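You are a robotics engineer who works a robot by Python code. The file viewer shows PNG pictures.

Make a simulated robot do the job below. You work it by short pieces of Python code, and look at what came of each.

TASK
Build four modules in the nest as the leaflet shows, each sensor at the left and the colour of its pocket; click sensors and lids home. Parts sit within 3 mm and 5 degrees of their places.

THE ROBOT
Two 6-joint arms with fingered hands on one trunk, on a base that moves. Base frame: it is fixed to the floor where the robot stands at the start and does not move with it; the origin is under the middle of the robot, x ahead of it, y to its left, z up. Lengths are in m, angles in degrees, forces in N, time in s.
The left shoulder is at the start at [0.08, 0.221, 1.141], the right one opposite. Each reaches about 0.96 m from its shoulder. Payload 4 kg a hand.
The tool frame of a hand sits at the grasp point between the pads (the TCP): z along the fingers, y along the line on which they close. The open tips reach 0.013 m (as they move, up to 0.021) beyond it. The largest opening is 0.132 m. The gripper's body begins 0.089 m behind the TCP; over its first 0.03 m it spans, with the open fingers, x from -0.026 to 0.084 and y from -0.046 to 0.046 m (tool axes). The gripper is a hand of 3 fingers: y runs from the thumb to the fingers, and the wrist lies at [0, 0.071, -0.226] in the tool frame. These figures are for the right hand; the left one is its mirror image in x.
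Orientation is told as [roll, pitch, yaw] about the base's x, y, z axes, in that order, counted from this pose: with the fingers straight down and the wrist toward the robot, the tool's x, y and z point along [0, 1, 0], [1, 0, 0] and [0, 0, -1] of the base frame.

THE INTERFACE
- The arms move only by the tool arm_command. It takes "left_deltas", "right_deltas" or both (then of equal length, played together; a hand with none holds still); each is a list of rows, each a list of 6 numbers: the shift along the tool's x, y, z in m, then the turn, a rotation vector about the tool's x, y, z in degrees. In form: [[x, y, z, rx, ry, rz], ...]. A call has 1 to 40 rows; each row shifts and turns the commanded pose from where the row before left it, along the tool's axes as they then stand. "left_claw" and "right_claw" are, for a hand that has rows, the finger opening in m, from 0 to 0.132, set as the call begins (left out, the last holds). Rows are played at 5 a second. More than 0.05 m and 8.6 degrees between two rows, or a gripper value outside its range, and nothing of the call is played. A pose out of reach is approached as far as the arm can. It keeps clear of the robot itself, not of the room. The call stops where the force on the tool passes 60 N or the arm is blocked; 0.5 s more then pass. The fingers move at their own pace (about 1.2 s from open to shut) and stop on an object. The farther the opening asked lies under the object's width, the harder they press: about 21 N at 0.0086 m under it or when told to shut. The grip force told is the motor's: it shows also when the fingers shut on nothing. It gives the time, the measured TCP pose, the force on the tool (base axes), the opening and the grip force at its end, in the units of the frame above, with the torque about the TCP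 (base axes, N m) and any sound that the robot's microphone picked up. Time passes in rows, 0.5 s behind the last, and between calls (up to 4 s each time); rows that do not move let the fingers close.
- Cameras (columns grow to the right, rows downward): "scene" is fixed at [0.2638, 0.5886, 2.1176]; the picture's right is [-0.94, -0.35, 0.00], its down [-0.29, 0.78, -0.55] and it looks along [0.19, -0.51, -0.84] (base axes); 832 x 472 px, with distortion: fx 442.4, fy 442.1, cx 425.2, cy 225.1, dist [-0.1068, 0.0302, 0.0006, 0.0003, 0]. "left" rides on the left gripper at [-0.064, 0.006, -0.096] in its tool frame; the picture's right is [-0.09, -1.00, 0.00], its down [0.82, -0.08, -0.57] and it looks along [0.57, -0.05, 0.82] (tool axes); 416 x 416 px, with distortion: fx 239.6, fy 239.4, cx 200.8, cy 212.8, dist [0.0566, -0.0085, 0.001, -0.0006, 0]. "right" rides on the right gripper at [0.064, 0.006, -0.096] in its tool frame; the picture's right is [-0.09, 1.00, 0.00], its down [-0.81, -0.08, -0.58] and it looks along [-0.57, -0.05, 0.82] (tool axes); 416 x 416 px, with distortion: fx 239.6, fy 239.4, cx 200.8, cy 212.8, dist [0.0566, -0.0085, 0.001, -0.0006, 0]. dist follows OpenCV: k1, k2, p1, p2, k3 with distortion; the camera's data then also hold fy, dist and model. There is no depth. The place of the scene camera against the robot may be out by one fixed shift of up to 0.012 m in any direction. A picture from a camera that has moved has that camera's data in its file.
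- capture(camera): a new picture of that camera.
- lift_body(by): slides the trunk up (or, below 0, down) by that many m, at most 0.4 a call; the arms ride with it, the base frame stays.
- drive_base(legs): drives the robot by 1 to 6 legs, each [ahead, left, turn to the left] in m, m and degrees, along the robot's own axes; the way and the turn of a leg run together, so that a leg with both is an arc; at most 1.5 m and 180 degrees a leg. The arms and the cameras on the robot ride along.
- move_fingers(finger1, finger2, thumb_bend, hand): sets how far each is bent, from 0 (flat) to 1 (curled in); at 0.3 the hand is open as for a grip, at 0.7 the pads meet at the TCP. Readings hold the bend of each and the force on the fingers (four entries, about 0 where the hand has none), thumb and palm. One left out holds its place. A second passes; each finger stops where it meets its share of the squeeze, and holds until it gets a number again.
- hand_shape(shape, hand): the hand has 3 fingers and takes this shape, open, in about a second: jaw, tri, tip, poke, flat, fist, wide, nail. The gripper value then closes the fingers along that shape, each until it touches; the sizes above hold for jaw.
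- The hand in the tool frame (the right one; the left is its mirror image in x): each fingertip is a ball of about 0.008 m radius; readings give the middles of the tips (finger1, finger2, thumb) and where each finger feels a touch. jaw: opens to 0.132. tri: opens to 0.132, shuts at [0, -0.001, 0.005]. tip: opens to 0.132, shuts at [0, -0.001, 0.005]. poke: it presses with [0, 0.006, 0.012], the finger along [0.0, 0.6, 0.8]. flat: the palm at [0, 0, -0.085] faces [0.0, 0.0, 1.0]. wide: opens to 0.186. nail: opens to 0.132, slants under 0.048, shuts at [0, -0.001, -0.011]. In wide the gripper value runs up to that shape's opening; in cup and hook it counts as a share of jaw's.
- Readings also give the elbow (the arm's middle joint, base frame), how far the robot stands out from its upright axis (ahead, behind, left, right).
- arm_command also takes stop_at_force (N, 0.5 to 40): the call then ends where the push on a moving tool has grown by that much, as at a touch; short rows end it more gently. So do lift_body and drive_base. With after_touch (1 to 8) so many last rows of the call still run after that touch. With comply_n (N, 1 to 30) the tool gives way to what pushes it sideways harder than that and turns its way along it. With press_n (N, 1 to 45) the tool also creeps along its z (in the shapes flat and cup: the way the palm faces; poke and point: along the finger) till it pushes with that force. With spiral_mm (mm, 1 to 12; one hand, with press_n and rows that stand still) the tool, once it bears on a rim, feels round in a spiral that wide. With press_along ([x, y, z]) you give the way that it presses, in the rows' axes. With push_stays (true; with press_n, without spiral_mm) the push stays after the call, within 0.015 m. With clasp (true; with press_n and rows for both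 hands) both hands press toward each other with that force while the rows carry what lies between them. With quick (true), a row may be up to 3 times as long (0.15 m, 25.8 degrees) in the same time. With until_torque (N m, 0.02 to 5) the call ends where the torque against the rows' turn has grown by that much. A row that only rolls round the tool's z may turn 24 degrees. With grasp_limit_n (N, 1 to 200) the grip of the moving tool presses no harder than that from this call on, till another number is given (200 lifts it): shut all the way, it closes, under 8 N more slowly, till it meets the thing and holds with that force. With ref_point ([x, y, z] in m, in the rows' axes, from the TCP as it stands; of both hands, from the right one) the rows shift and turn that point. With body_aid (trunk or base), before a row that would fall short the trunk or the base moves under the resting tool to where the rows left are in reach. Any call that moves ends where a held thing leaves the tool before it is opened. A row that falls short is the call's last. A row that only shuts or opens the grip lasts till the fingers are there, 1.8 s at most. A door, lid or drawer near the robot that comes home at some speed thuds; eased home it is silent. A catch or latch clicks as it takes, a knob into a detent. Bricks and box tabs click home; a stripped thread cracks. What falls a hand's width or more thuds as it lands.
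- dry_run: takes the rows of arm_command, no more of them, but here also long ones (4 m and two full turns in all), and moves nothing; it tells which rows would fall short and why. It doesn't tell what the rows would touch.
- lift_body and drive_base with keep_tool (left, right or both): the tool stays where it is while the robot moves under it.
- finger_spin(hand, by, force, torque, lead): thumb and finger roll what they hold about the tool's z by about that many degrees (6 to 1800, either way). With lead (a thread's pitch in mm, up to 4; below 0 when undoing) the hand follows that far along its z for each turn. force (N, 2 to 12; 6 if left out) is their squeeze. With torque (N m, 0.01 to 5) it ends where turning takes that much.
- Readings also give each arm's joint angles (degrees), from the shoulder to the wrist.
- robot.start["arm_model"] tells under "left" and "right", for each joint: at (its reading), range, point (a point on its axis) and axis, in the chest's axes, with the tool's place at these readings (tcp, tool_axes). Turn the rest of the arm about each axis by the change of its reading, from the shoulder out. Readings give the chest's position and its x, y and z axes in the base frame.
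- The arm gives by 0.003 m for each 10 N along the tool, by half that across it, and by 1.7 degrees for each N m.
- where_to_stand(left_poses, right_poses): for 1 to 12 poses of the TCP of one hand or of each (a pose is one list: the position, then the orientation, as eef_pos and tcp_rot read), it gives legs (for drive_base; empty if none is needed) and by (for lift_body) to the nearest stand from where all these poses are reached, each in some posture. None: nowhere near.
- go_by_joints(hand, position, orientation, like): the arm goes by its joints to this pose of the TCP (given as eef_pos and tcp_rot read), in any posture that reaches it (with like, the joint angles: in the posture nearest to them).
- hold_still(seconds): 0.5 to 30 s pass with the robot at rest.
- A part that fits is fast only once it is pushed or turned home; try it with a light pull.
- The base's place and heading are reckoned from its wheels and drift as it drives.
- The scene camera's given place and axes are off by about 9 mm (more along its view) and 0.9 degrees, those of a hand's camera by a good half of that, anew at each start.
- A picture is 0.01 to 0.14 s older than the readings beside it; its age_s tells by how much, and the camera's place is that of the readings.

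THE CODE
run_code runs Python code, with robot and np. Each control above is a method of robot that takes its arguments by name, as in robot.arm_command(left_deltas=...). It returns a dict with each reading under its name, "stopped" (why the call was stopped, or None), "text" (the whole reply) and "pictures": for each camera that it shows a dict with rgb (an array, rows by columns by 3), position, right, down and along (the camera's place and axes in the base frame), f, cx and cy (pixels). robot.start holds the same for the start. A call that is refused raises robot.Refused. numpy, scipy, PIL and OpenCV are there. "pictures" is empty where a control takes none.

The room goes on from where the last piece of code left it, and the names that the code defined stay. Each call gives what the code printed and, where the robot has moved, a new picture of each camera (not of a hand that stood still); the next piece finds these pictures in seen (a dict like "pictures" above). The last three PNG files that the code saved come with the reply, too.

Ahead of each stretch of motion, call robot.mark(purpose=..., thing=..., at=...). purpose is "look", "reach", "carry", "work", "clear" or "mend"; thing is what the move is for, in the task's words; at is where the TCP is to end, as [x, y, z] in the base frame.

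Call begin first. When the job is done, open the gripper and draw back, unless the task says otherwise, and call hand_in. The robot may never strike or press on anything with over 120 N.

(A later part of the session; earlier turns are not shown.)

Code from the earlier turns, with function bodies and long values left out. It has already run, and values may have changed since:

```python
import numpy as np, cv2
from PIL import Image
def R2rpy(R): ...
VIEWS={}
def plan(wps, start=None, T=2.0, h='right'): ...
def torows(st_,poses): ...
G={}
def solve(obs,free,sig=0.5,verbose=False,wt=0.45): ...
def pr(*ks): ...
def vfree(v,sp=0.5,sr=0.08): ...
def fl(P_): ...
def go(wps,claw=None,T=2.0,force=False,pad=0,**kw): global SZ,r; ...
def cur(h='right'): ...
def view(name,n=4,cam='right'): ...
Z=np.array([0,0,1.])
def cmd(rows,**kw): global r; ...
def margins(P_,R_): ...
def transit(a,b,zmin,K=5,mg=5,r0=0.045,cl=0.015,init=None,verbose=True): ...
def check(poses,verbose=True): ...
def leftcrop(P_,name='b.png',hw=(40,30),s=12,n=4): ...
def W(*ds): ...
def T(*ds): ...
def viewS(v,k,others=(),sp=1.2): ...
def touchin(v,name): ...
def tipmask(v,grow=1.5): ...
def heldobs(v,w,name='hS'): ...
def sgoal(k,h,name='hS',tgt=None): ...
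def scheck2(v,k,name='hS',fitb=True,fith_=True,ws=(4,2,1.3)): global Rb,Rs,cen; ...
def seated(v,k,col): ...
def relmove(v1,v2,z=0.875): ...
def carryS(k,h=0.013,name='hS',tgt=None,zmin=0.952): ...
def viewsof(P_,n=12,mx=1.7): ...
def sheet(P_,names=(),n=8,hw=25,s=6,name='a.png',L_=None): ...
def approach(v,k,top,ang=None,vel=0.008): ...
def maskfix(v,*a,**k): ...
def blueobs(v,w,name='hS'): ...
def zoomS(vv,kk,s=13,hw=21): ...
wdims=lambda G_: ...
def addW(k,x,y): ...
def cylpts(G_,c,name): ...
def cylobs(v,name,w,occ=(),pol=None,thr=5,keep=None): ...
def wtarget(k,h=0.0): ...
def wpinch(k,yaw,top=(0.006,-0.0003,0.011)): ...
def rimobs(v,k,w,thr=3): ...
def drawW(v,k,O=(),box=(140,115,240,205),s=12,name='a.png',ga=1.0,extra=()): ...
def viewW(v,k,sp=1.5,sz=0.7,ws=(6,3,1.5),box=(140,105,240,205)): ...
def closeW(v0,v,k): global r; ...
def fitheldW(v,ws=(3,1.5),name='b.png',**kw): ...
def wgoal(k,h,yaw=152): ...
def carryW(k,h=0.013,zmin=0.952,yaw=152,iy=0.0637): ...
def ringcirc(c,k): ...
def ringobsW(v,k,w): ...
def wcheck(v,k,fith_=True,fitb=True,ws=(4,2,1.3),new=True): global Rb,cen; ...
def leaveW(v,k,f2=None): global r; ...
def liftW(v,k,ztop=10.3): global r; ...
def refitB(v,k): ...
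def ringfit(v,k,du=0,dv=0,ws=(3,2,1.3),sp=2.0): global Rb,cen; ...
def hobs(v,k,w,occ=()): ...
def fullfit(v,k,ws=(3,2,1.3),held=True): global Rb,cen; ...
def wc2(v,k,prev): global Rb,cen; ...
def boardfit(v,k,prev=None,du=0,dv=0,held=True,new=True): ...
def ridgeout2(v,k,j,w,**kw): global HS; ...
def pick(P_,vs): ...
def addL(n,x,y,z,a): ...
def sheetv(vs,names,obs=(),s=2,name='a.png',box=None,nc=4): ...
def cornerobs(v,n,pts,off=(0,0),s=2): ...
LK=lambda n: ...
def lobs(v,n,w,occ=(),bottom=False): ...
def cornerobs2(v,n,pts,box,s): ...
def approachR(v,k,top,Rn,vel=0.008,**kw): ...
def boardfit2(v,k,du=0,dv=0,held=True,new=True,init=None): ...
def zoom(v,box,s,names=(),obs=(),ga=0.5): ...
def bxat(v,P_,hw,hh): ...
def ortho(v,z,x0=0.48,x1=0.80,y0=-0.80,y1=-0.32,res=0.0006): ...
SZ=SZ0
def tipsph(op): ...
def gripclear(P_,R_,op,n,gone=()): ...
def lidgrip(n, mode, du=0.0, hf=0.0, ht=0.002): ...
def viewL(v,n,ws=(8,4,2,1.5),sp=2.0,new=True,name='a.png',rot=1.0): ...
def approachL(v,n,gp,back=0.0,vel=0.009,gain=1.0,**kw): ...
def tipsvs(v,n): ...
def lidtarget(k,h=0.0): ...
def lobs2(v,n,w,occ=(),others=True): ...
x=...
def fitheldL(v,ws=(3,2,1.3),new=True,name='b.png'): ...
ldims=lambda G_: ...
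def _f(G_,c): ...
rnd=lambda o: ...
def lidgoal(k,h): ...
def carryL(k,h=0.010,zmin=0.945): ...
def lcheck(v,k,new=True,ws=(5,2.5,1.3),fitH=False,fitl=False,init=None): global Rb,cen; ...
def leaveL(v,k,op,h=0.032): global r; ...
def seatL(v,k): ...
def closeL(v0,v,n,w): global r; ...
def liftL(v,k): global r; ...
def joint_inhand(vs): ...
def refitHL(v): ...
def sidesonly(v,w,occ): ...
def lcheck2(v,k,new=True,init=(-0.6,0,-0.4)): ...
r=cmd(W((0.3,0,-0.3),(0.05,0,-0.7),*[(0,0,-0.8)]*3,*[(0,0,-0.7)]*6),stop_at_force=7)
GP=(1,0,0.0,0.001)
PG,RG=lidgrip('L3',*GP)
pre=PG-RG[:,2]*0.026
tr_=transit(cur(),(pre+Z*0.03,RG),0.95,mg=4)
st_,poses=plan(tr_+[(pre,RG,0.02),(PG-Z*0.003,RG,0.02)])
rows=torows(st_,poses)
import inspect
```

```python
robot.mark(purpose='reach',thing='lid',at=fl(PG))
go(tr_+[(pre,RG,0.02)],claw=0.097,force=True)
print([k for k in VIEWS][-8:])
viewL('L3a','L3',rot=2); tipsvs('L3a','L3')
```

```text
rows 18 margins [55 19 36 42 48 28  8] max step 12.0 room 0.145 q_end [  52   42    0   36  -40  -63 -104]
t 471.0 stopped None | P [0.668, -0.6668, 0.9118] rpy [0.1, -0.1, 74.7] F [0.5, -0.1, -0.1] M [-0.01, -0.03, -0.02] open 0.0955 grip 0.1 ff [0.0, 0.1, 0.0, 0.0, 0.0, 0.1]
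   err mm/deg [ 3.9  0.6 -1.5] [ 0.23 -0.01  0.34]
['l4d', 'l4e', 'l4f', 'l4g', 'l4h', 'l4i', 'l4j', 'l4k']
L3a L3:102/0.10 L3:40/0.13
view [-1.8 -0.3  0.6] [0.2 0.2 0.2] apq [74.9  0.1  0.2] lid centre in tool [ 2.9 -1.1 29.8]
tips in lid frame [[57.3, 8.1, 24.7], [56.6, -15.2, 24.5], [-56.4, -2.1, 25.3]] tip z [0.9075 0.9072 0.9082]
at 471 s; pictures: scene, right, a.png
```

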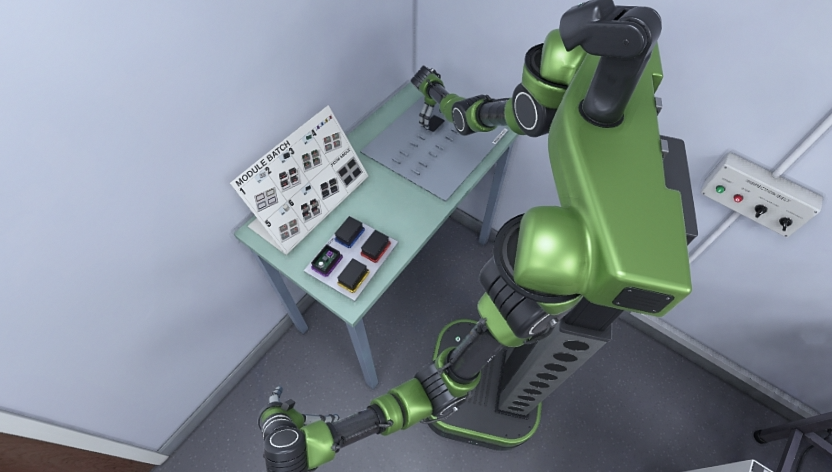

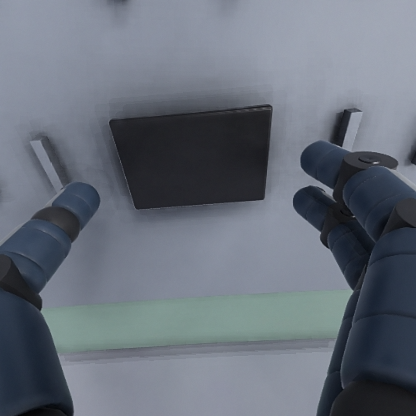

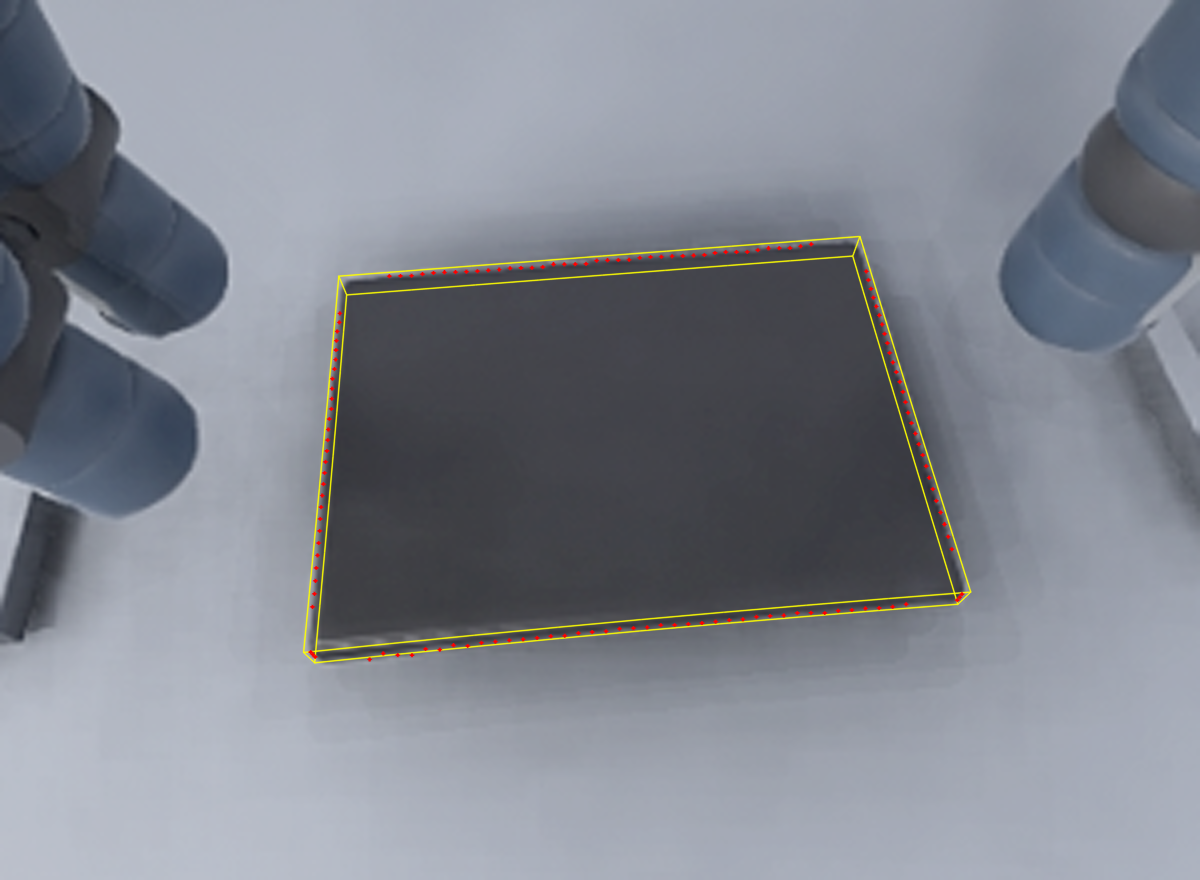

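```python
approachL('L3a','L3',GP,back=0.0025,right_claw=0.092)
viewL('L3b','L3',ws=(5,2.5,1.5)); tipsvs('L3b','L3')
```

```text
move (tool) [ 2.9 -1.1 22.8] [-0.5  0.1 -0.2]
t 472.2 stopped None | P [0.6649, -0.667, 0.8882] rpy [0.5, -0.7, 74.7] F [0.0, 0.1, 0.7] M [0.0, -0.02, 0.0] open 0.0924 grip 0.0 ff [0.1, 0.0, 0.0, 0.1, 0.0, 0.0]
L3b L3:106/0.13 L3:40/0.64
view [-1.2 -0.9  0.4] [0.1 0.1 0.2] apq [74.9 -0.1  0.1] lid centre in tool [-0.1  1.   5.8]
tips in lid frame [[53.3, 11.6, 2.0], [53.2, -11.8, 1.3], [-55.5, 0.4, 1.2]] tip z [0.8849 0.8842 0.884 ]
at 472 s; pictures: scene, right, a.png
```

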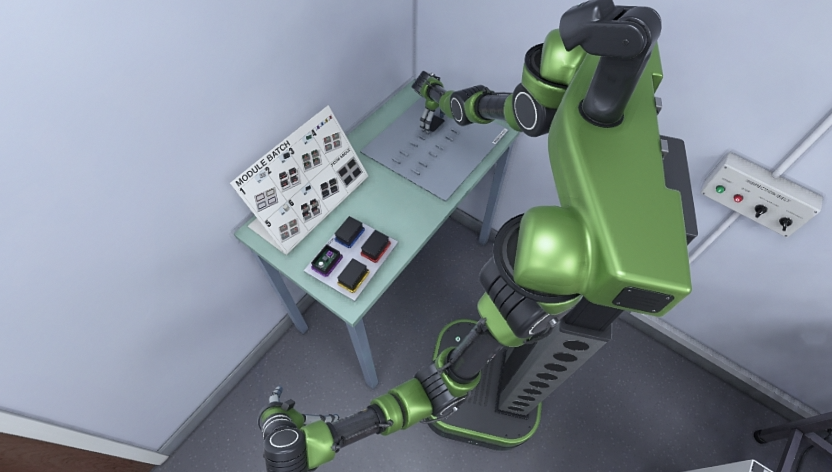

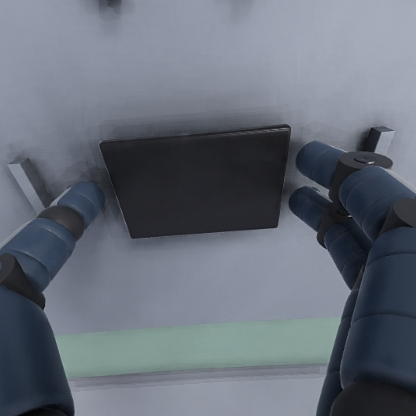

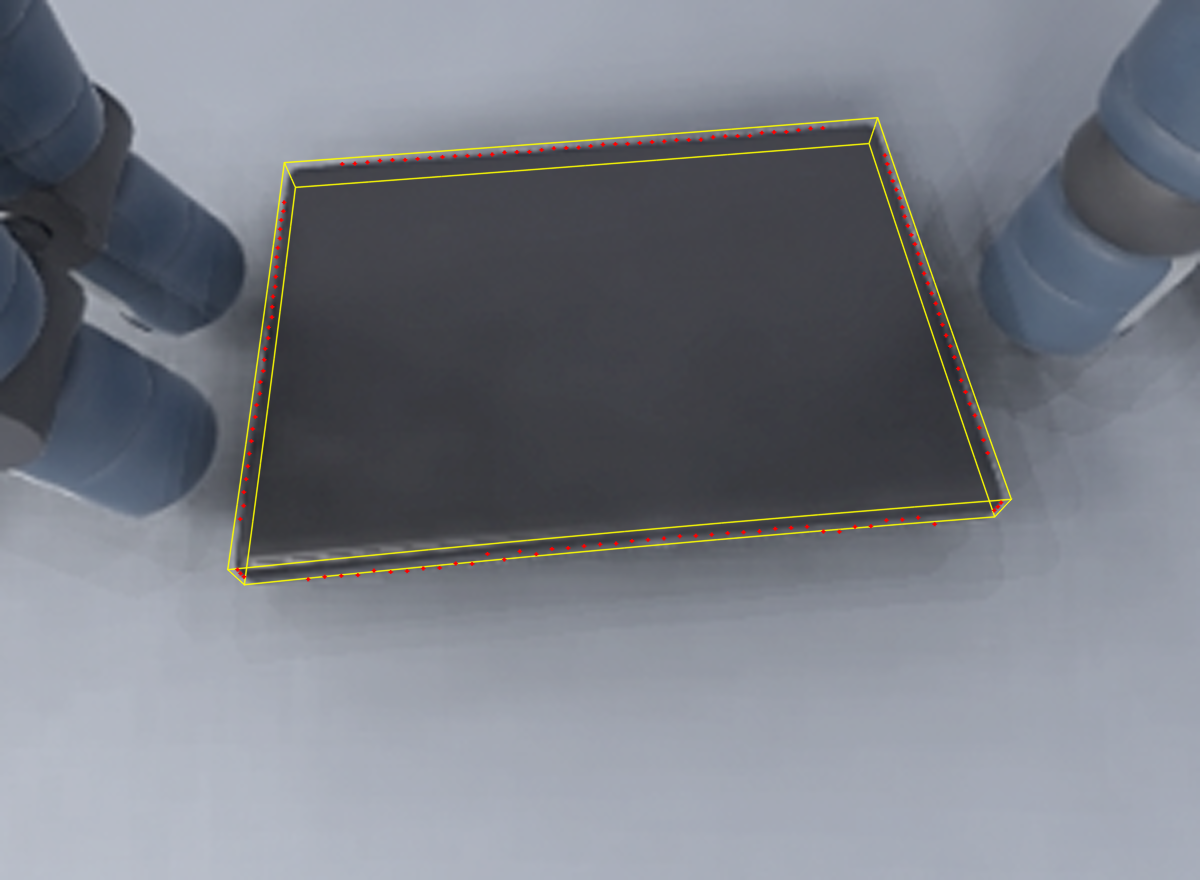

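```python
cmd(T((0,0.3,0.6),(0,0.3,0.6)),stop_at_force=2.5)
viewL('L3c','L3',ws=(4,2.5,1.5)); tipsvs('L3c','L3')
ok=closeL('L3c','L3d','L3',G['lL']); print(ok)
```

```text
t 473.3 stopped None | P [0.6638, -0.6671, 0.8878] rpy [0.5, -0.6, 74.7] F [0.8, 0.7, 0.2] M [-0.01, -0.04, -0.02] open 0.0924 grip 0.0 ff [0.0, 0.0, 0.0, 0.1, 0.1, 0.1]
L3c L3:106/0.12 L3:40/0.37
view [ 0.2 -0.4  0.2] [0.1 0.1 0.2] apq [74.8 -0.1  0.3] lid centre in tool [0.3 0.2 5.7]
tips in lid frame [[54.1, 11.2, 1.8], [54.1, -12.2, 1.2], [-54.7, -0.2, 1.2]] tip z [0.8848 0.8841 0.8839]
t 474.4 stopped None | P [0.6637, -0.6674, 0.8879] rpy [0.5, -0.6, 74.7] F [0.6, -0.7, 0.0] M [0.0, 0.01, 0.01] open 0.0766 grip 11.9 ff [5.7, 5.3, 0.0, 0.0, 11.0, 0.1]
tips [[0.0118, 0.0469, 0.0047], [-0.0115, 0.0462, 0.0045], [-0.0004, -0.047, 0.0035]]
[[0.0108, 0.0406, 0.0045], [-0.0123, 0.0411, 0.0049], [-0.0001, -0.0403, 0.0033]]
L3d hL:67/0.11 hL:40/0.29
inhand sd [0.2 0.1 0.3 0.4 0.6 0.4] centre [0.1 0.2 5.4] normal [-0.   0.8] tips [[46.8, 11.3, 1.3], [45.8, -12.0, 1.5], [-47.2, -0.0, 1.2]]
True
at 474 s; pictures: scene, right, a.png, b.png
```

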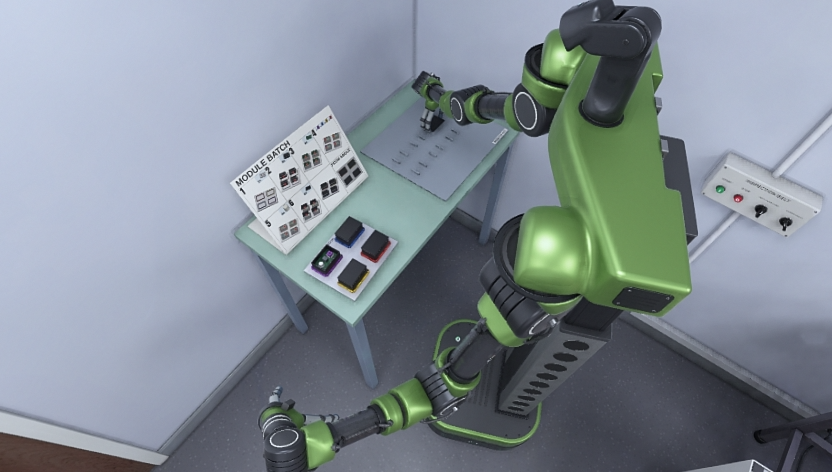

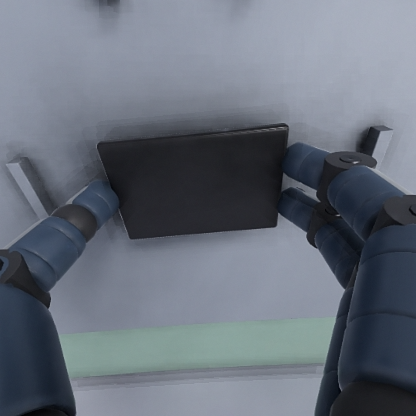

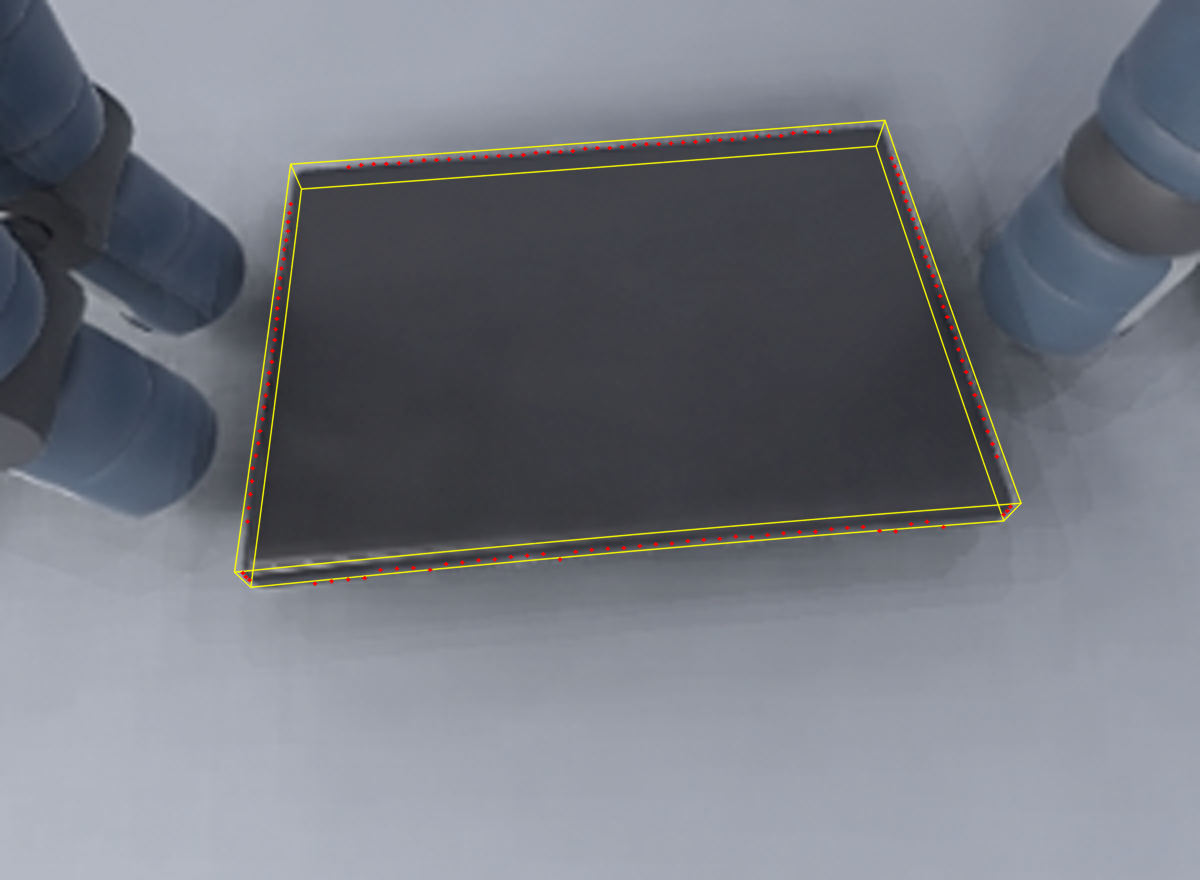

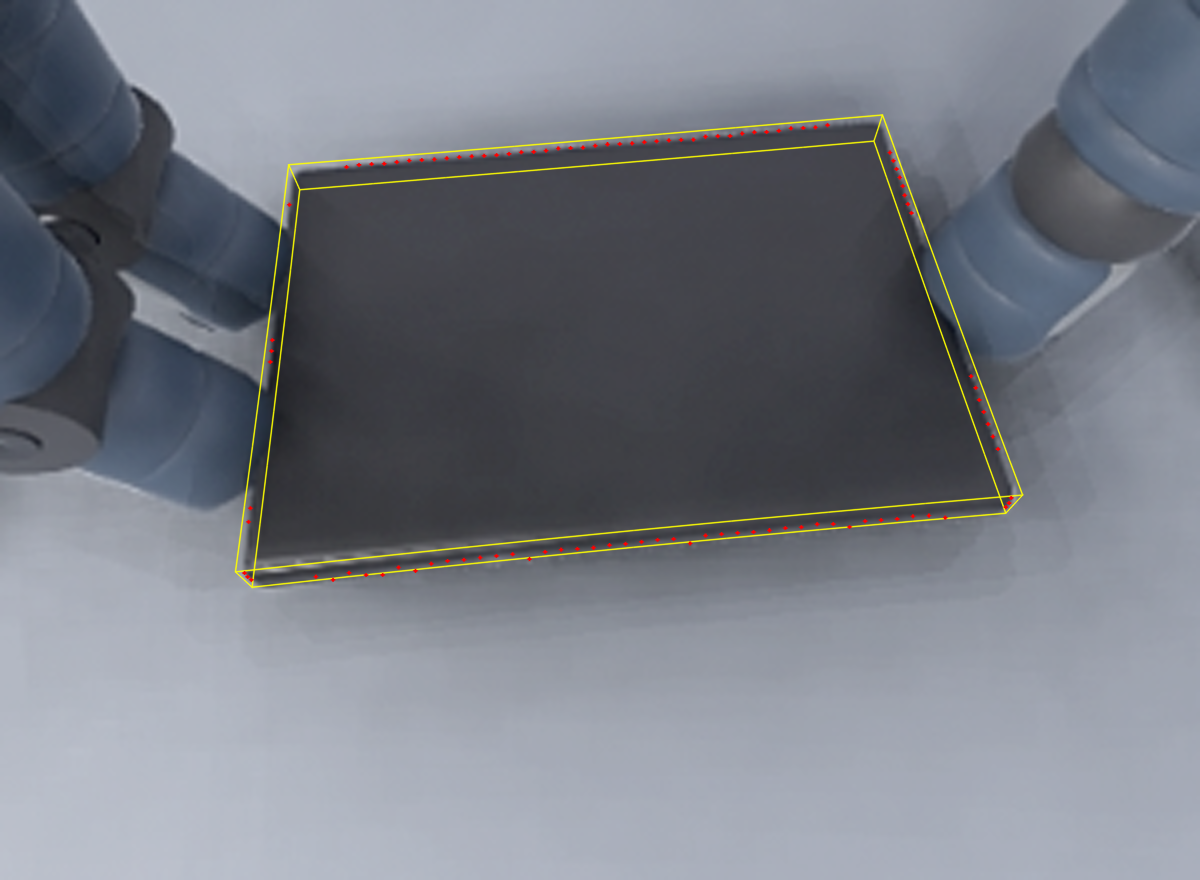

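```python
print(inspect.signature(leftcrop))
print({k:round(G[k],2) for k in G if k.startswith('HPp')})
ims=[robot.capture(camera='scene')['pictures']['scene']['rgb'].astype(float) for i in range(6)]
im=np.mean(ims,0)
c=im[235:290,298:358]
c=(np.clip(c/255,0,1)**0.7*255).astype(np.uint8)
Image.fromarray(c).resize((60*12,55*12),Image.BICUBIC).save('a.png')
x=leftcrop(np.array([0.763,0.0545,0.90]),30,12,6)
print(type(x))
if x is not None:
    (x if hasattr(x,'save') else Image.fromarray(x)).save('b.png')
```

```text
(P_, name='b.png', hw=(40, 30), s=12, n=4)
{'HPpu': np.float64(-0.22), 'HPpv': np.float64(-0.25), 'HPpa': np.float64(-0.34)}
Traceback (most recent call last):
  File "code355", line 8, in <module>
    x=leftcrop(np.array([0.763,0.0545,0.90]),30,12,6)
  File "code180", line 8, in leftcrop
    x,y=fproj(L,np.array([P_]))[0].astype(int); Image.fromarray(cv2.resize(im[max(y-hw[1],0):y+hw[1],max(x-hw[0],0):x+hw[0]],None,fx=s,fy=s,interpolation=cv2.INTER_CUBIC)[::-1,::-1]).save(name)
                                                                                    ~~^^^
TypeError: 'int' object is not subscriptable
at 474 s; pictures: a.png
```

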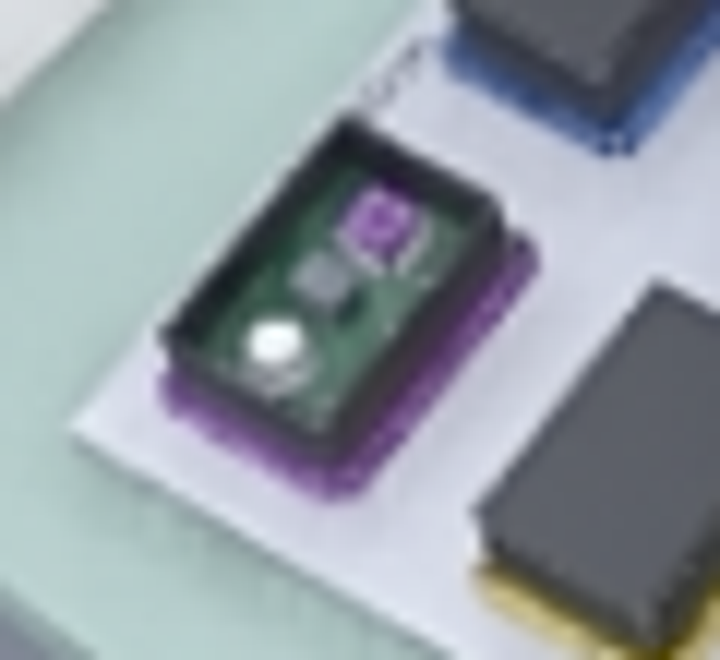

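```python
c=im[100:305,225:405]
c=(np.clip(c/255,0,1)*255).astype(np.uint8)
Image.fromarray(c).resize((180*6,205*6),Image.BICUBIC).save('a.png')
leftcrop(np.array([0.70,0.0,0.88]),'b.png',(70,55),8,6)
print(list(VIEWS.keys()))
```

```text
['A', 'LA', 'B', 'C', 'D', 'E', 'F', 'G', 'G2', 'G3', 'G4', 'G5', 'G6', 'I1', 'I2', 'I3', 'J1', 'J2', 'J3', 'J4', 'K1', 'K2', 'K3', 'M1', 'M2', 'M3', 'M4', 'N1', 'N2', 'N3', 'O1', 'O2', 'O3', 'O4', 'Q1', 'bb9', 'bb10', 'bb11', 'bb12', 'bb13', 'bb14', 'bb15', 'bb16', 'bb17', 'bb18', 'bb19', 'bb20', 'bb21', 'bd1', 'bd2', 'bd3', 'bd4', 'bd5', 'bd6', 'bd7', 'bd8', 'bd9', 'bd10', 'bd11', 'bd12', 'bc1', 'bc2', 'bc3', 'bc4', 'bc5', 'bc6', 'bc7', 'bc8', 'bc9', 'ba1', 'ba2', 'ba3', 'ba4', 'ba5', 'ba6', 'ba7', 'ba8', 'ba9', 'sy1', 'sy2', 'sy3', 'sy4', 'sy5', 'sy6', 'sy7', 'sy8', 'sy9', 'sy10', 'y_re', 'y_r1', 'y_r2', 'y_m1', 'y_m2', 'y_m3', 'y_m4', 'y_m5', 'y_m6', 'y_m7', 'y_m8', 'y_m9', 'y_d', 'sp1', 'sp2', 'sp3', 'sp4', 'sp5', 'sp6', 'sp7', 'sp8', 'sp9', 'sp10', 'sp11', 'sr1', 'sr2', 'sr3', 'sr4', 'sr5', 'sr6', 'sr7', 'sr8', 'sr9', 'sr10', 'sb1', 'sb2', 'sb3', 'sb4', 'sb5', 'sb6', 'sb7', 'sb8', 'sb9', 'sb9b', 'sb10', 'sb11', 'sb12', 'w1a', 'w1b', 'w1c', 'w1d', 'w1e', 'w1f', 'w1g', 'w1h', 'w1i', 'w1j', 'w1k', 'w1l', 'w3a', 'w3b', 'w3c', 'w3d', 'w3e', 'w3f', 'w3g', 'w3h', 'w3i', 'w3j', 'w3k', 'w3l', 'w3m', 'w4a', 'w4b', 'w4c', 'w4d', 'w4e', 'w4f', 'w4g', 'w4h', 'w4i', 'w4j', 'w4k', 'w4l', 'w2a', 'w2b', 'w2c', 'w2d', 'w2e', 'w2f', 'w2g', 'w2h', 'w2i', 'w2j', 'w2k', 'w2l', 'l1a', 'l1b', 'l1c', 'l1d', 'l1e', 'l1f', 'l1g', 'l1h', 'l1i', 'l1j', 'l1k', 'l1l', 'l1m', 'l1n', 'l2a', 'l2b', 'l2c', 'l2d', 'l2e', 'l2f', 'l2g', 'l2h', 'l2i', 'l2j', 'l2k', 'l4a', 'l4b', 'l4c', 'l4d', 'l4e', 'l4f', 'l4g', 'l4h', 'l4i', 'l4j', 'l4k', 'L3a', 'L3b', 'L3c', 'L3d']
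at 474 s; pictures: a.png, b.png
```

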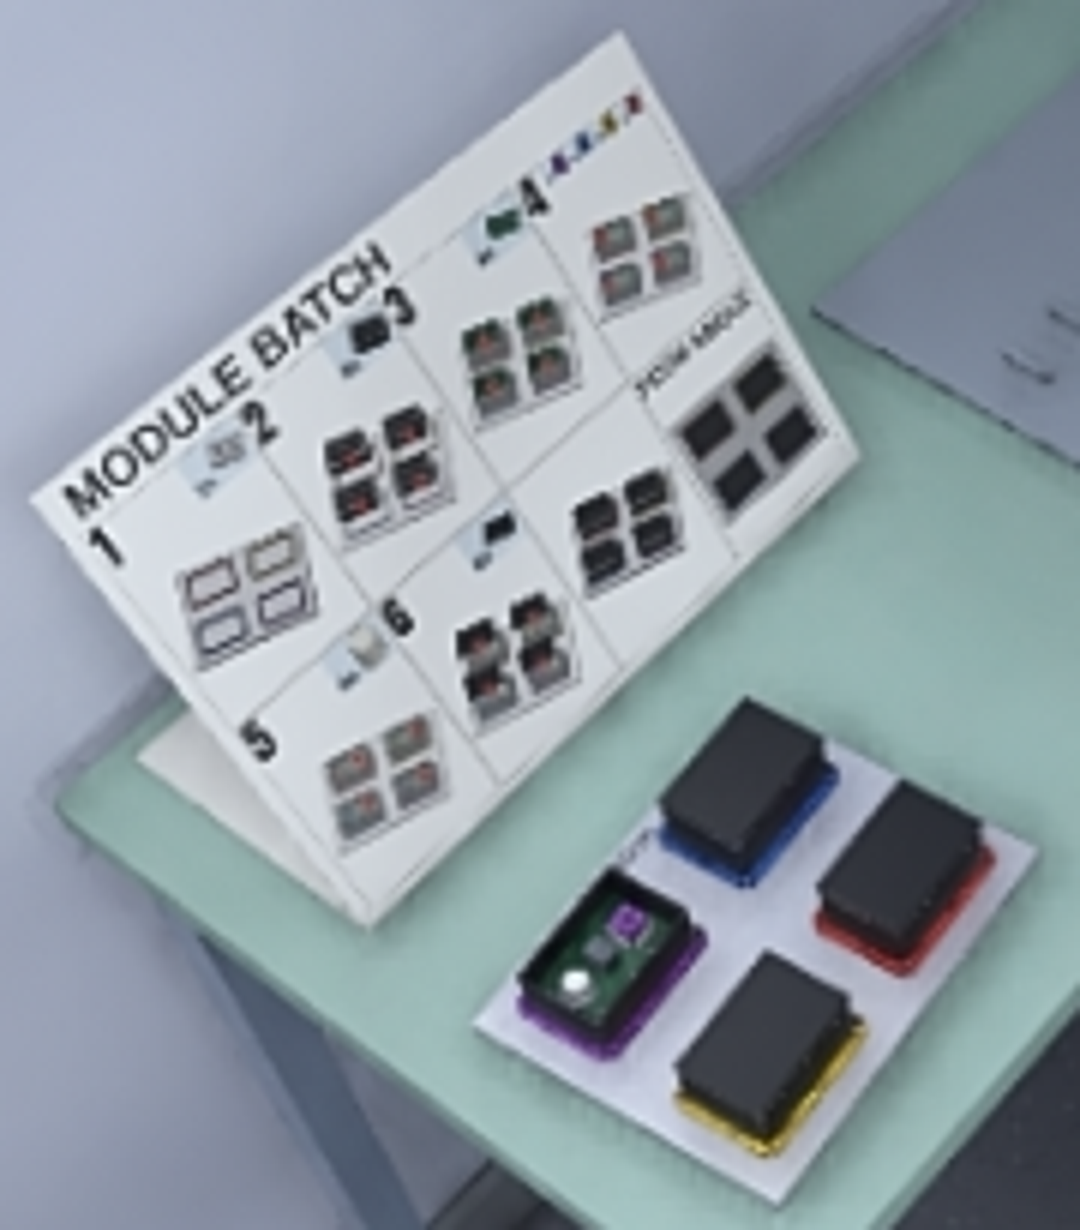

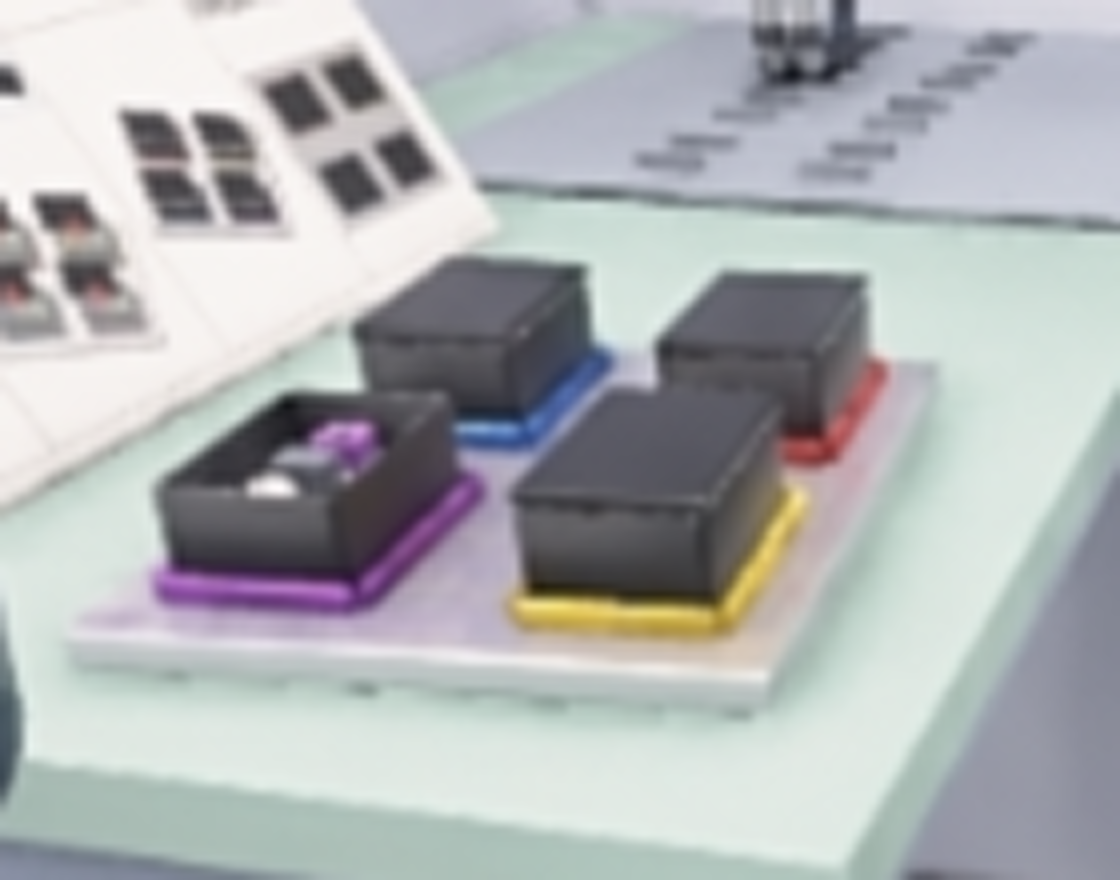

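```python
G['HPpv']=0.2
if liftL('L3e','Pp'):
    carryL('Pp',h=0.009)
    lcheck('L3f','Pp')
```

```text
t 476.0 stopped None | P [0.6645, -0.6674, 0.91] rpy [0.4, -0.6, 74.7] F [-0.6, -0.3, 0.4] M [-0.02, -0.01, 0.01] open 0.0767 grip 12.0 ff [6.3, 5.7, 0.1, 0.0, 12.3, 0.1]
[[0.0108, 0.0411, 0.0045], [-0.0117, 0.0425, 0.0051], [-0.0002, -0.0412, 0.0047]]
L3e hL:70/0.13 hL:40/0.53
inhand sd [0.2 0.1 0.2 0.5 0.6 0.4] centre [ 0.4 -0.1  5.3] normal [1.1 0.6] tips [[47.1, 10.8, 1.4], [46.1, -12.5, 1.1], [-47.0, -0.2, 1.3]]
[0.7638 0.0545 0.9254] [ 1.1 -0.6 79.2]
[[665, -667, 922, 75, 0, -1], [681, -547, 945, 75, -1, -1], [697, -427, 947, 76, -1, -1], [714, -306, 946, 77, -1, -1], [735, -184, 945, 78, -1, -1], [763, -63, 945, 79, -1, -1], [764, 55, 943, 79, -1, -1]]
rows 25 margins [55 39 65  4 48 63  8] max step 9.5 room 0.090 q_end [ -22   42    0   37  -30 -106  -52]
t 482.0 stopped None | P [0.7626, 0.0549, 0.9262] rpy [1.0, -0.5, 79.1] F [-0.5, 0.2, -1.0] M [0.0, -0.02, 0.01] open 0.0767 grip 11.8 ff [6.3, 5.8, 0.0, 0.0, 12.1, 0.1]
   err mm/deg [-1.2  0.4  0.8] [-0.12 -0.06 -0.06]
[0.46, 0.46, 0.47] [[0.0111, 0.0408, 0.0052], [-0.0121, 0.0414, 0.0056], [0.0002, -0.0405, 0.003]]
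L3f nest:16/0.20 Pp0:19/0.17 Pb0:6/0.22 Pb3:6/0.30 Py2:16/0.13
view [-0.1 -1.  -0.6] [0.1 0.2 0.3] H [-0.22  0.2  -0.34] | lid - seat [-0.82  1.29  9.9 ] rot [-0.12  0.07 -0.01] F [ 0.1  0.5 -1. ]
at 482 s; pictures: scene, right, b.png, a.png
```

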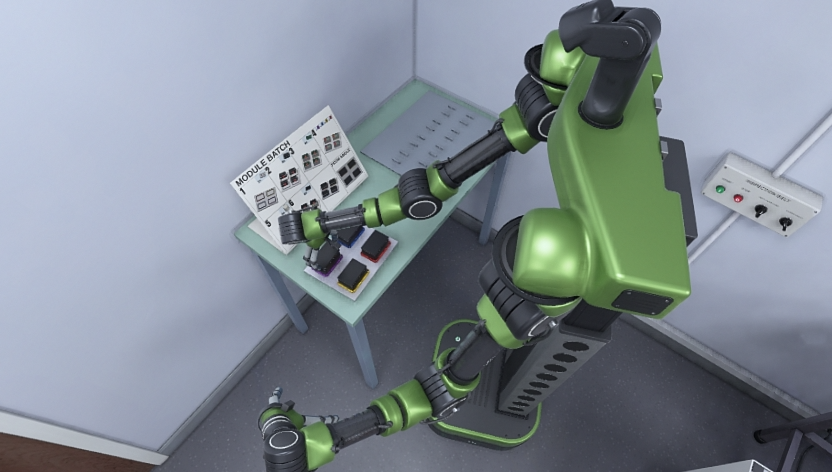

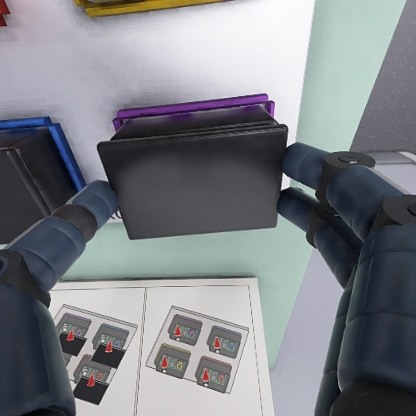

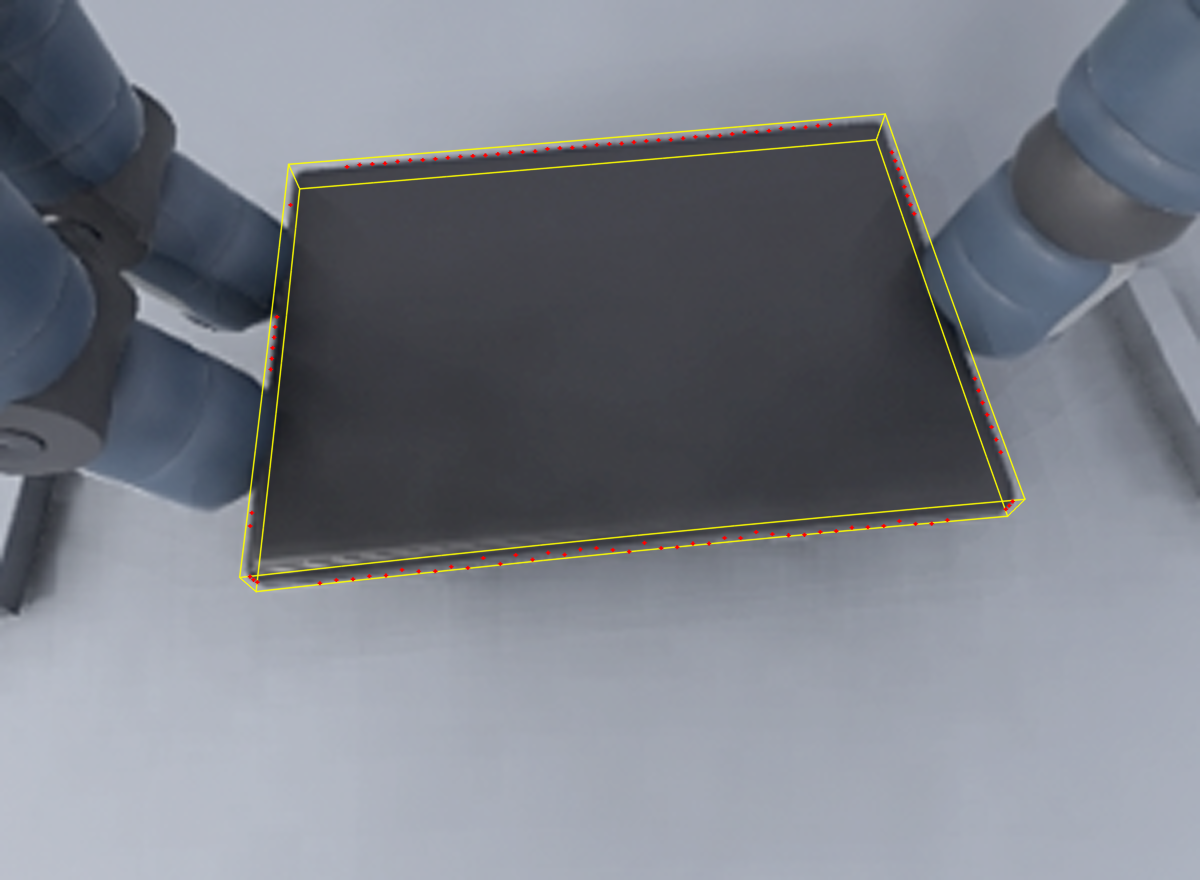

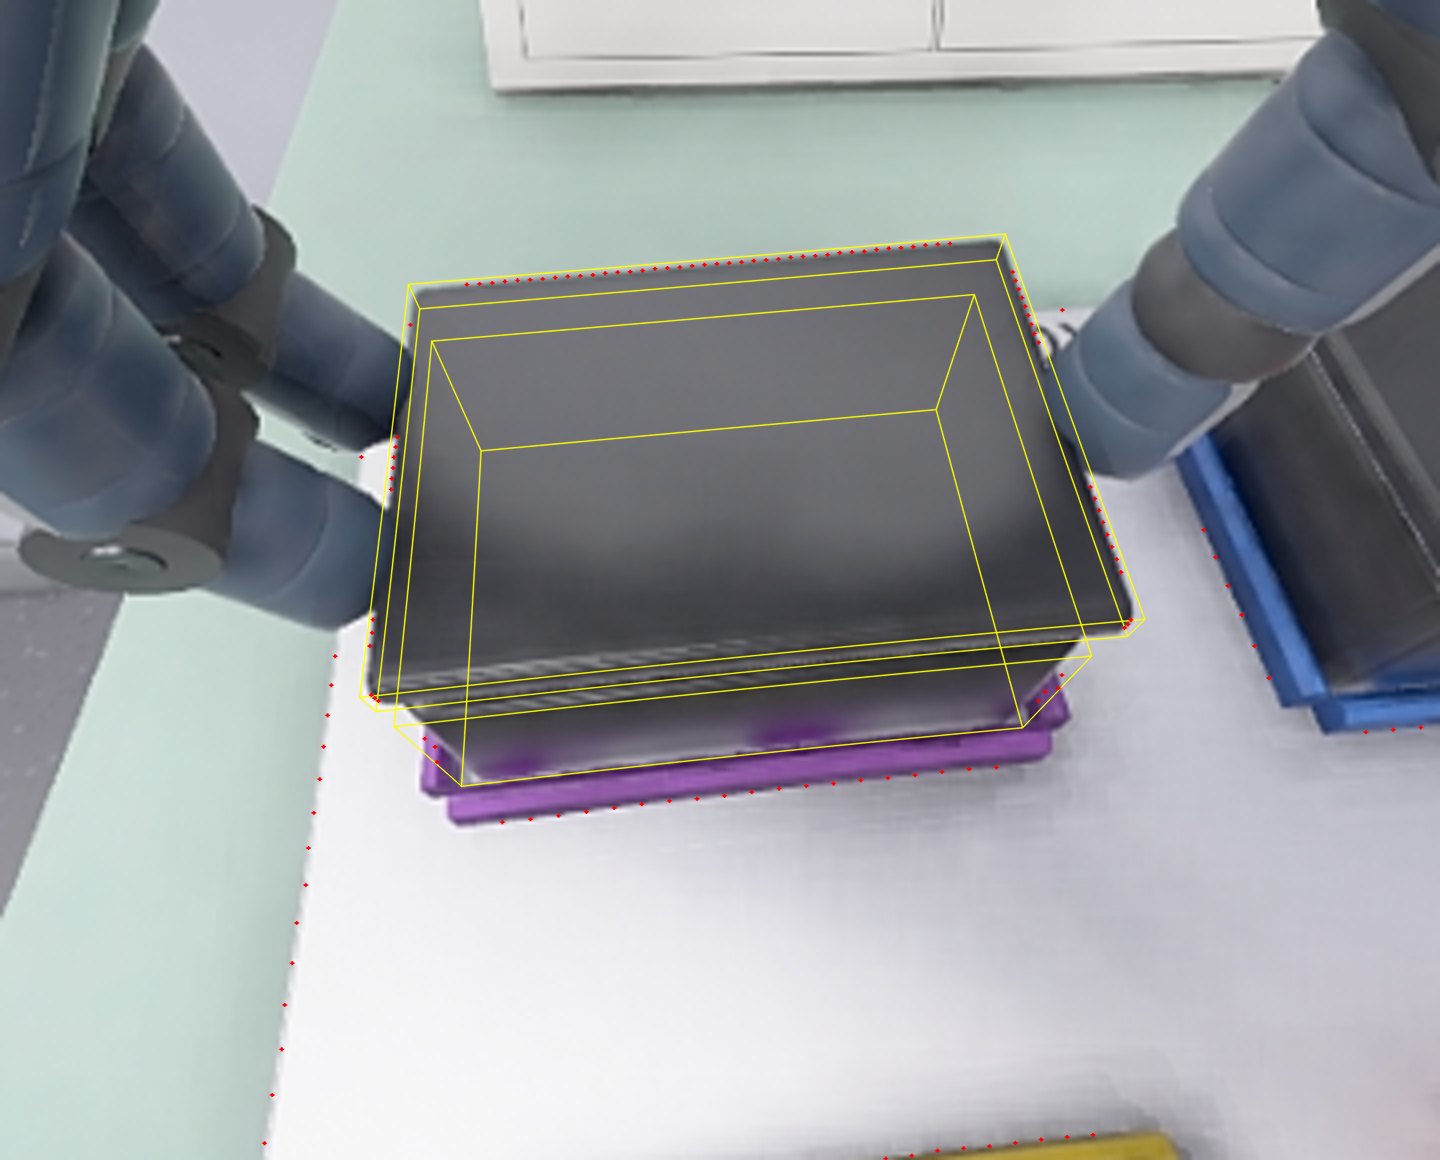

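```python
cmd(W((0.5,-0.4,-1.6),(0.35,-0.3,-1.6),(0,0,-1.3),(0,0,-0.8)),stop_at_force=2.5)
lcheck('L3g','Pp')
leftcrop(np.array([0.763,0.0545,0.905]),'b.png',(36,28),14,6)
```

```text
t 483.4 stopped None | P [0.7636, 0.0558, 0.9167] rpy [0.9, -0.5, 79.1] F [0.1, -0.7, 0.2] M [0.0, 0.0, -0.01] open 0.0767 grip 12.3 ff [6.3, 5.8, 0.0, 0.1, 12.2, 0.0]
L3g nest:16/0.21 Pp0:20/0.16 Pb0:4/0.18 Pb3:8/0.08 Py2:12/0.23
view [-0.1 -0.7  1.2] [0.1 0.2 0.3] H [-0.22  0.2  -0.34] | lid - seat [-0.02  0.57  2.52] rot [-0.13  0.07 -0.02] F [-0.7 -0.2  0.2]
at 483 s; pictures: scene, right, a.png, b.png
```

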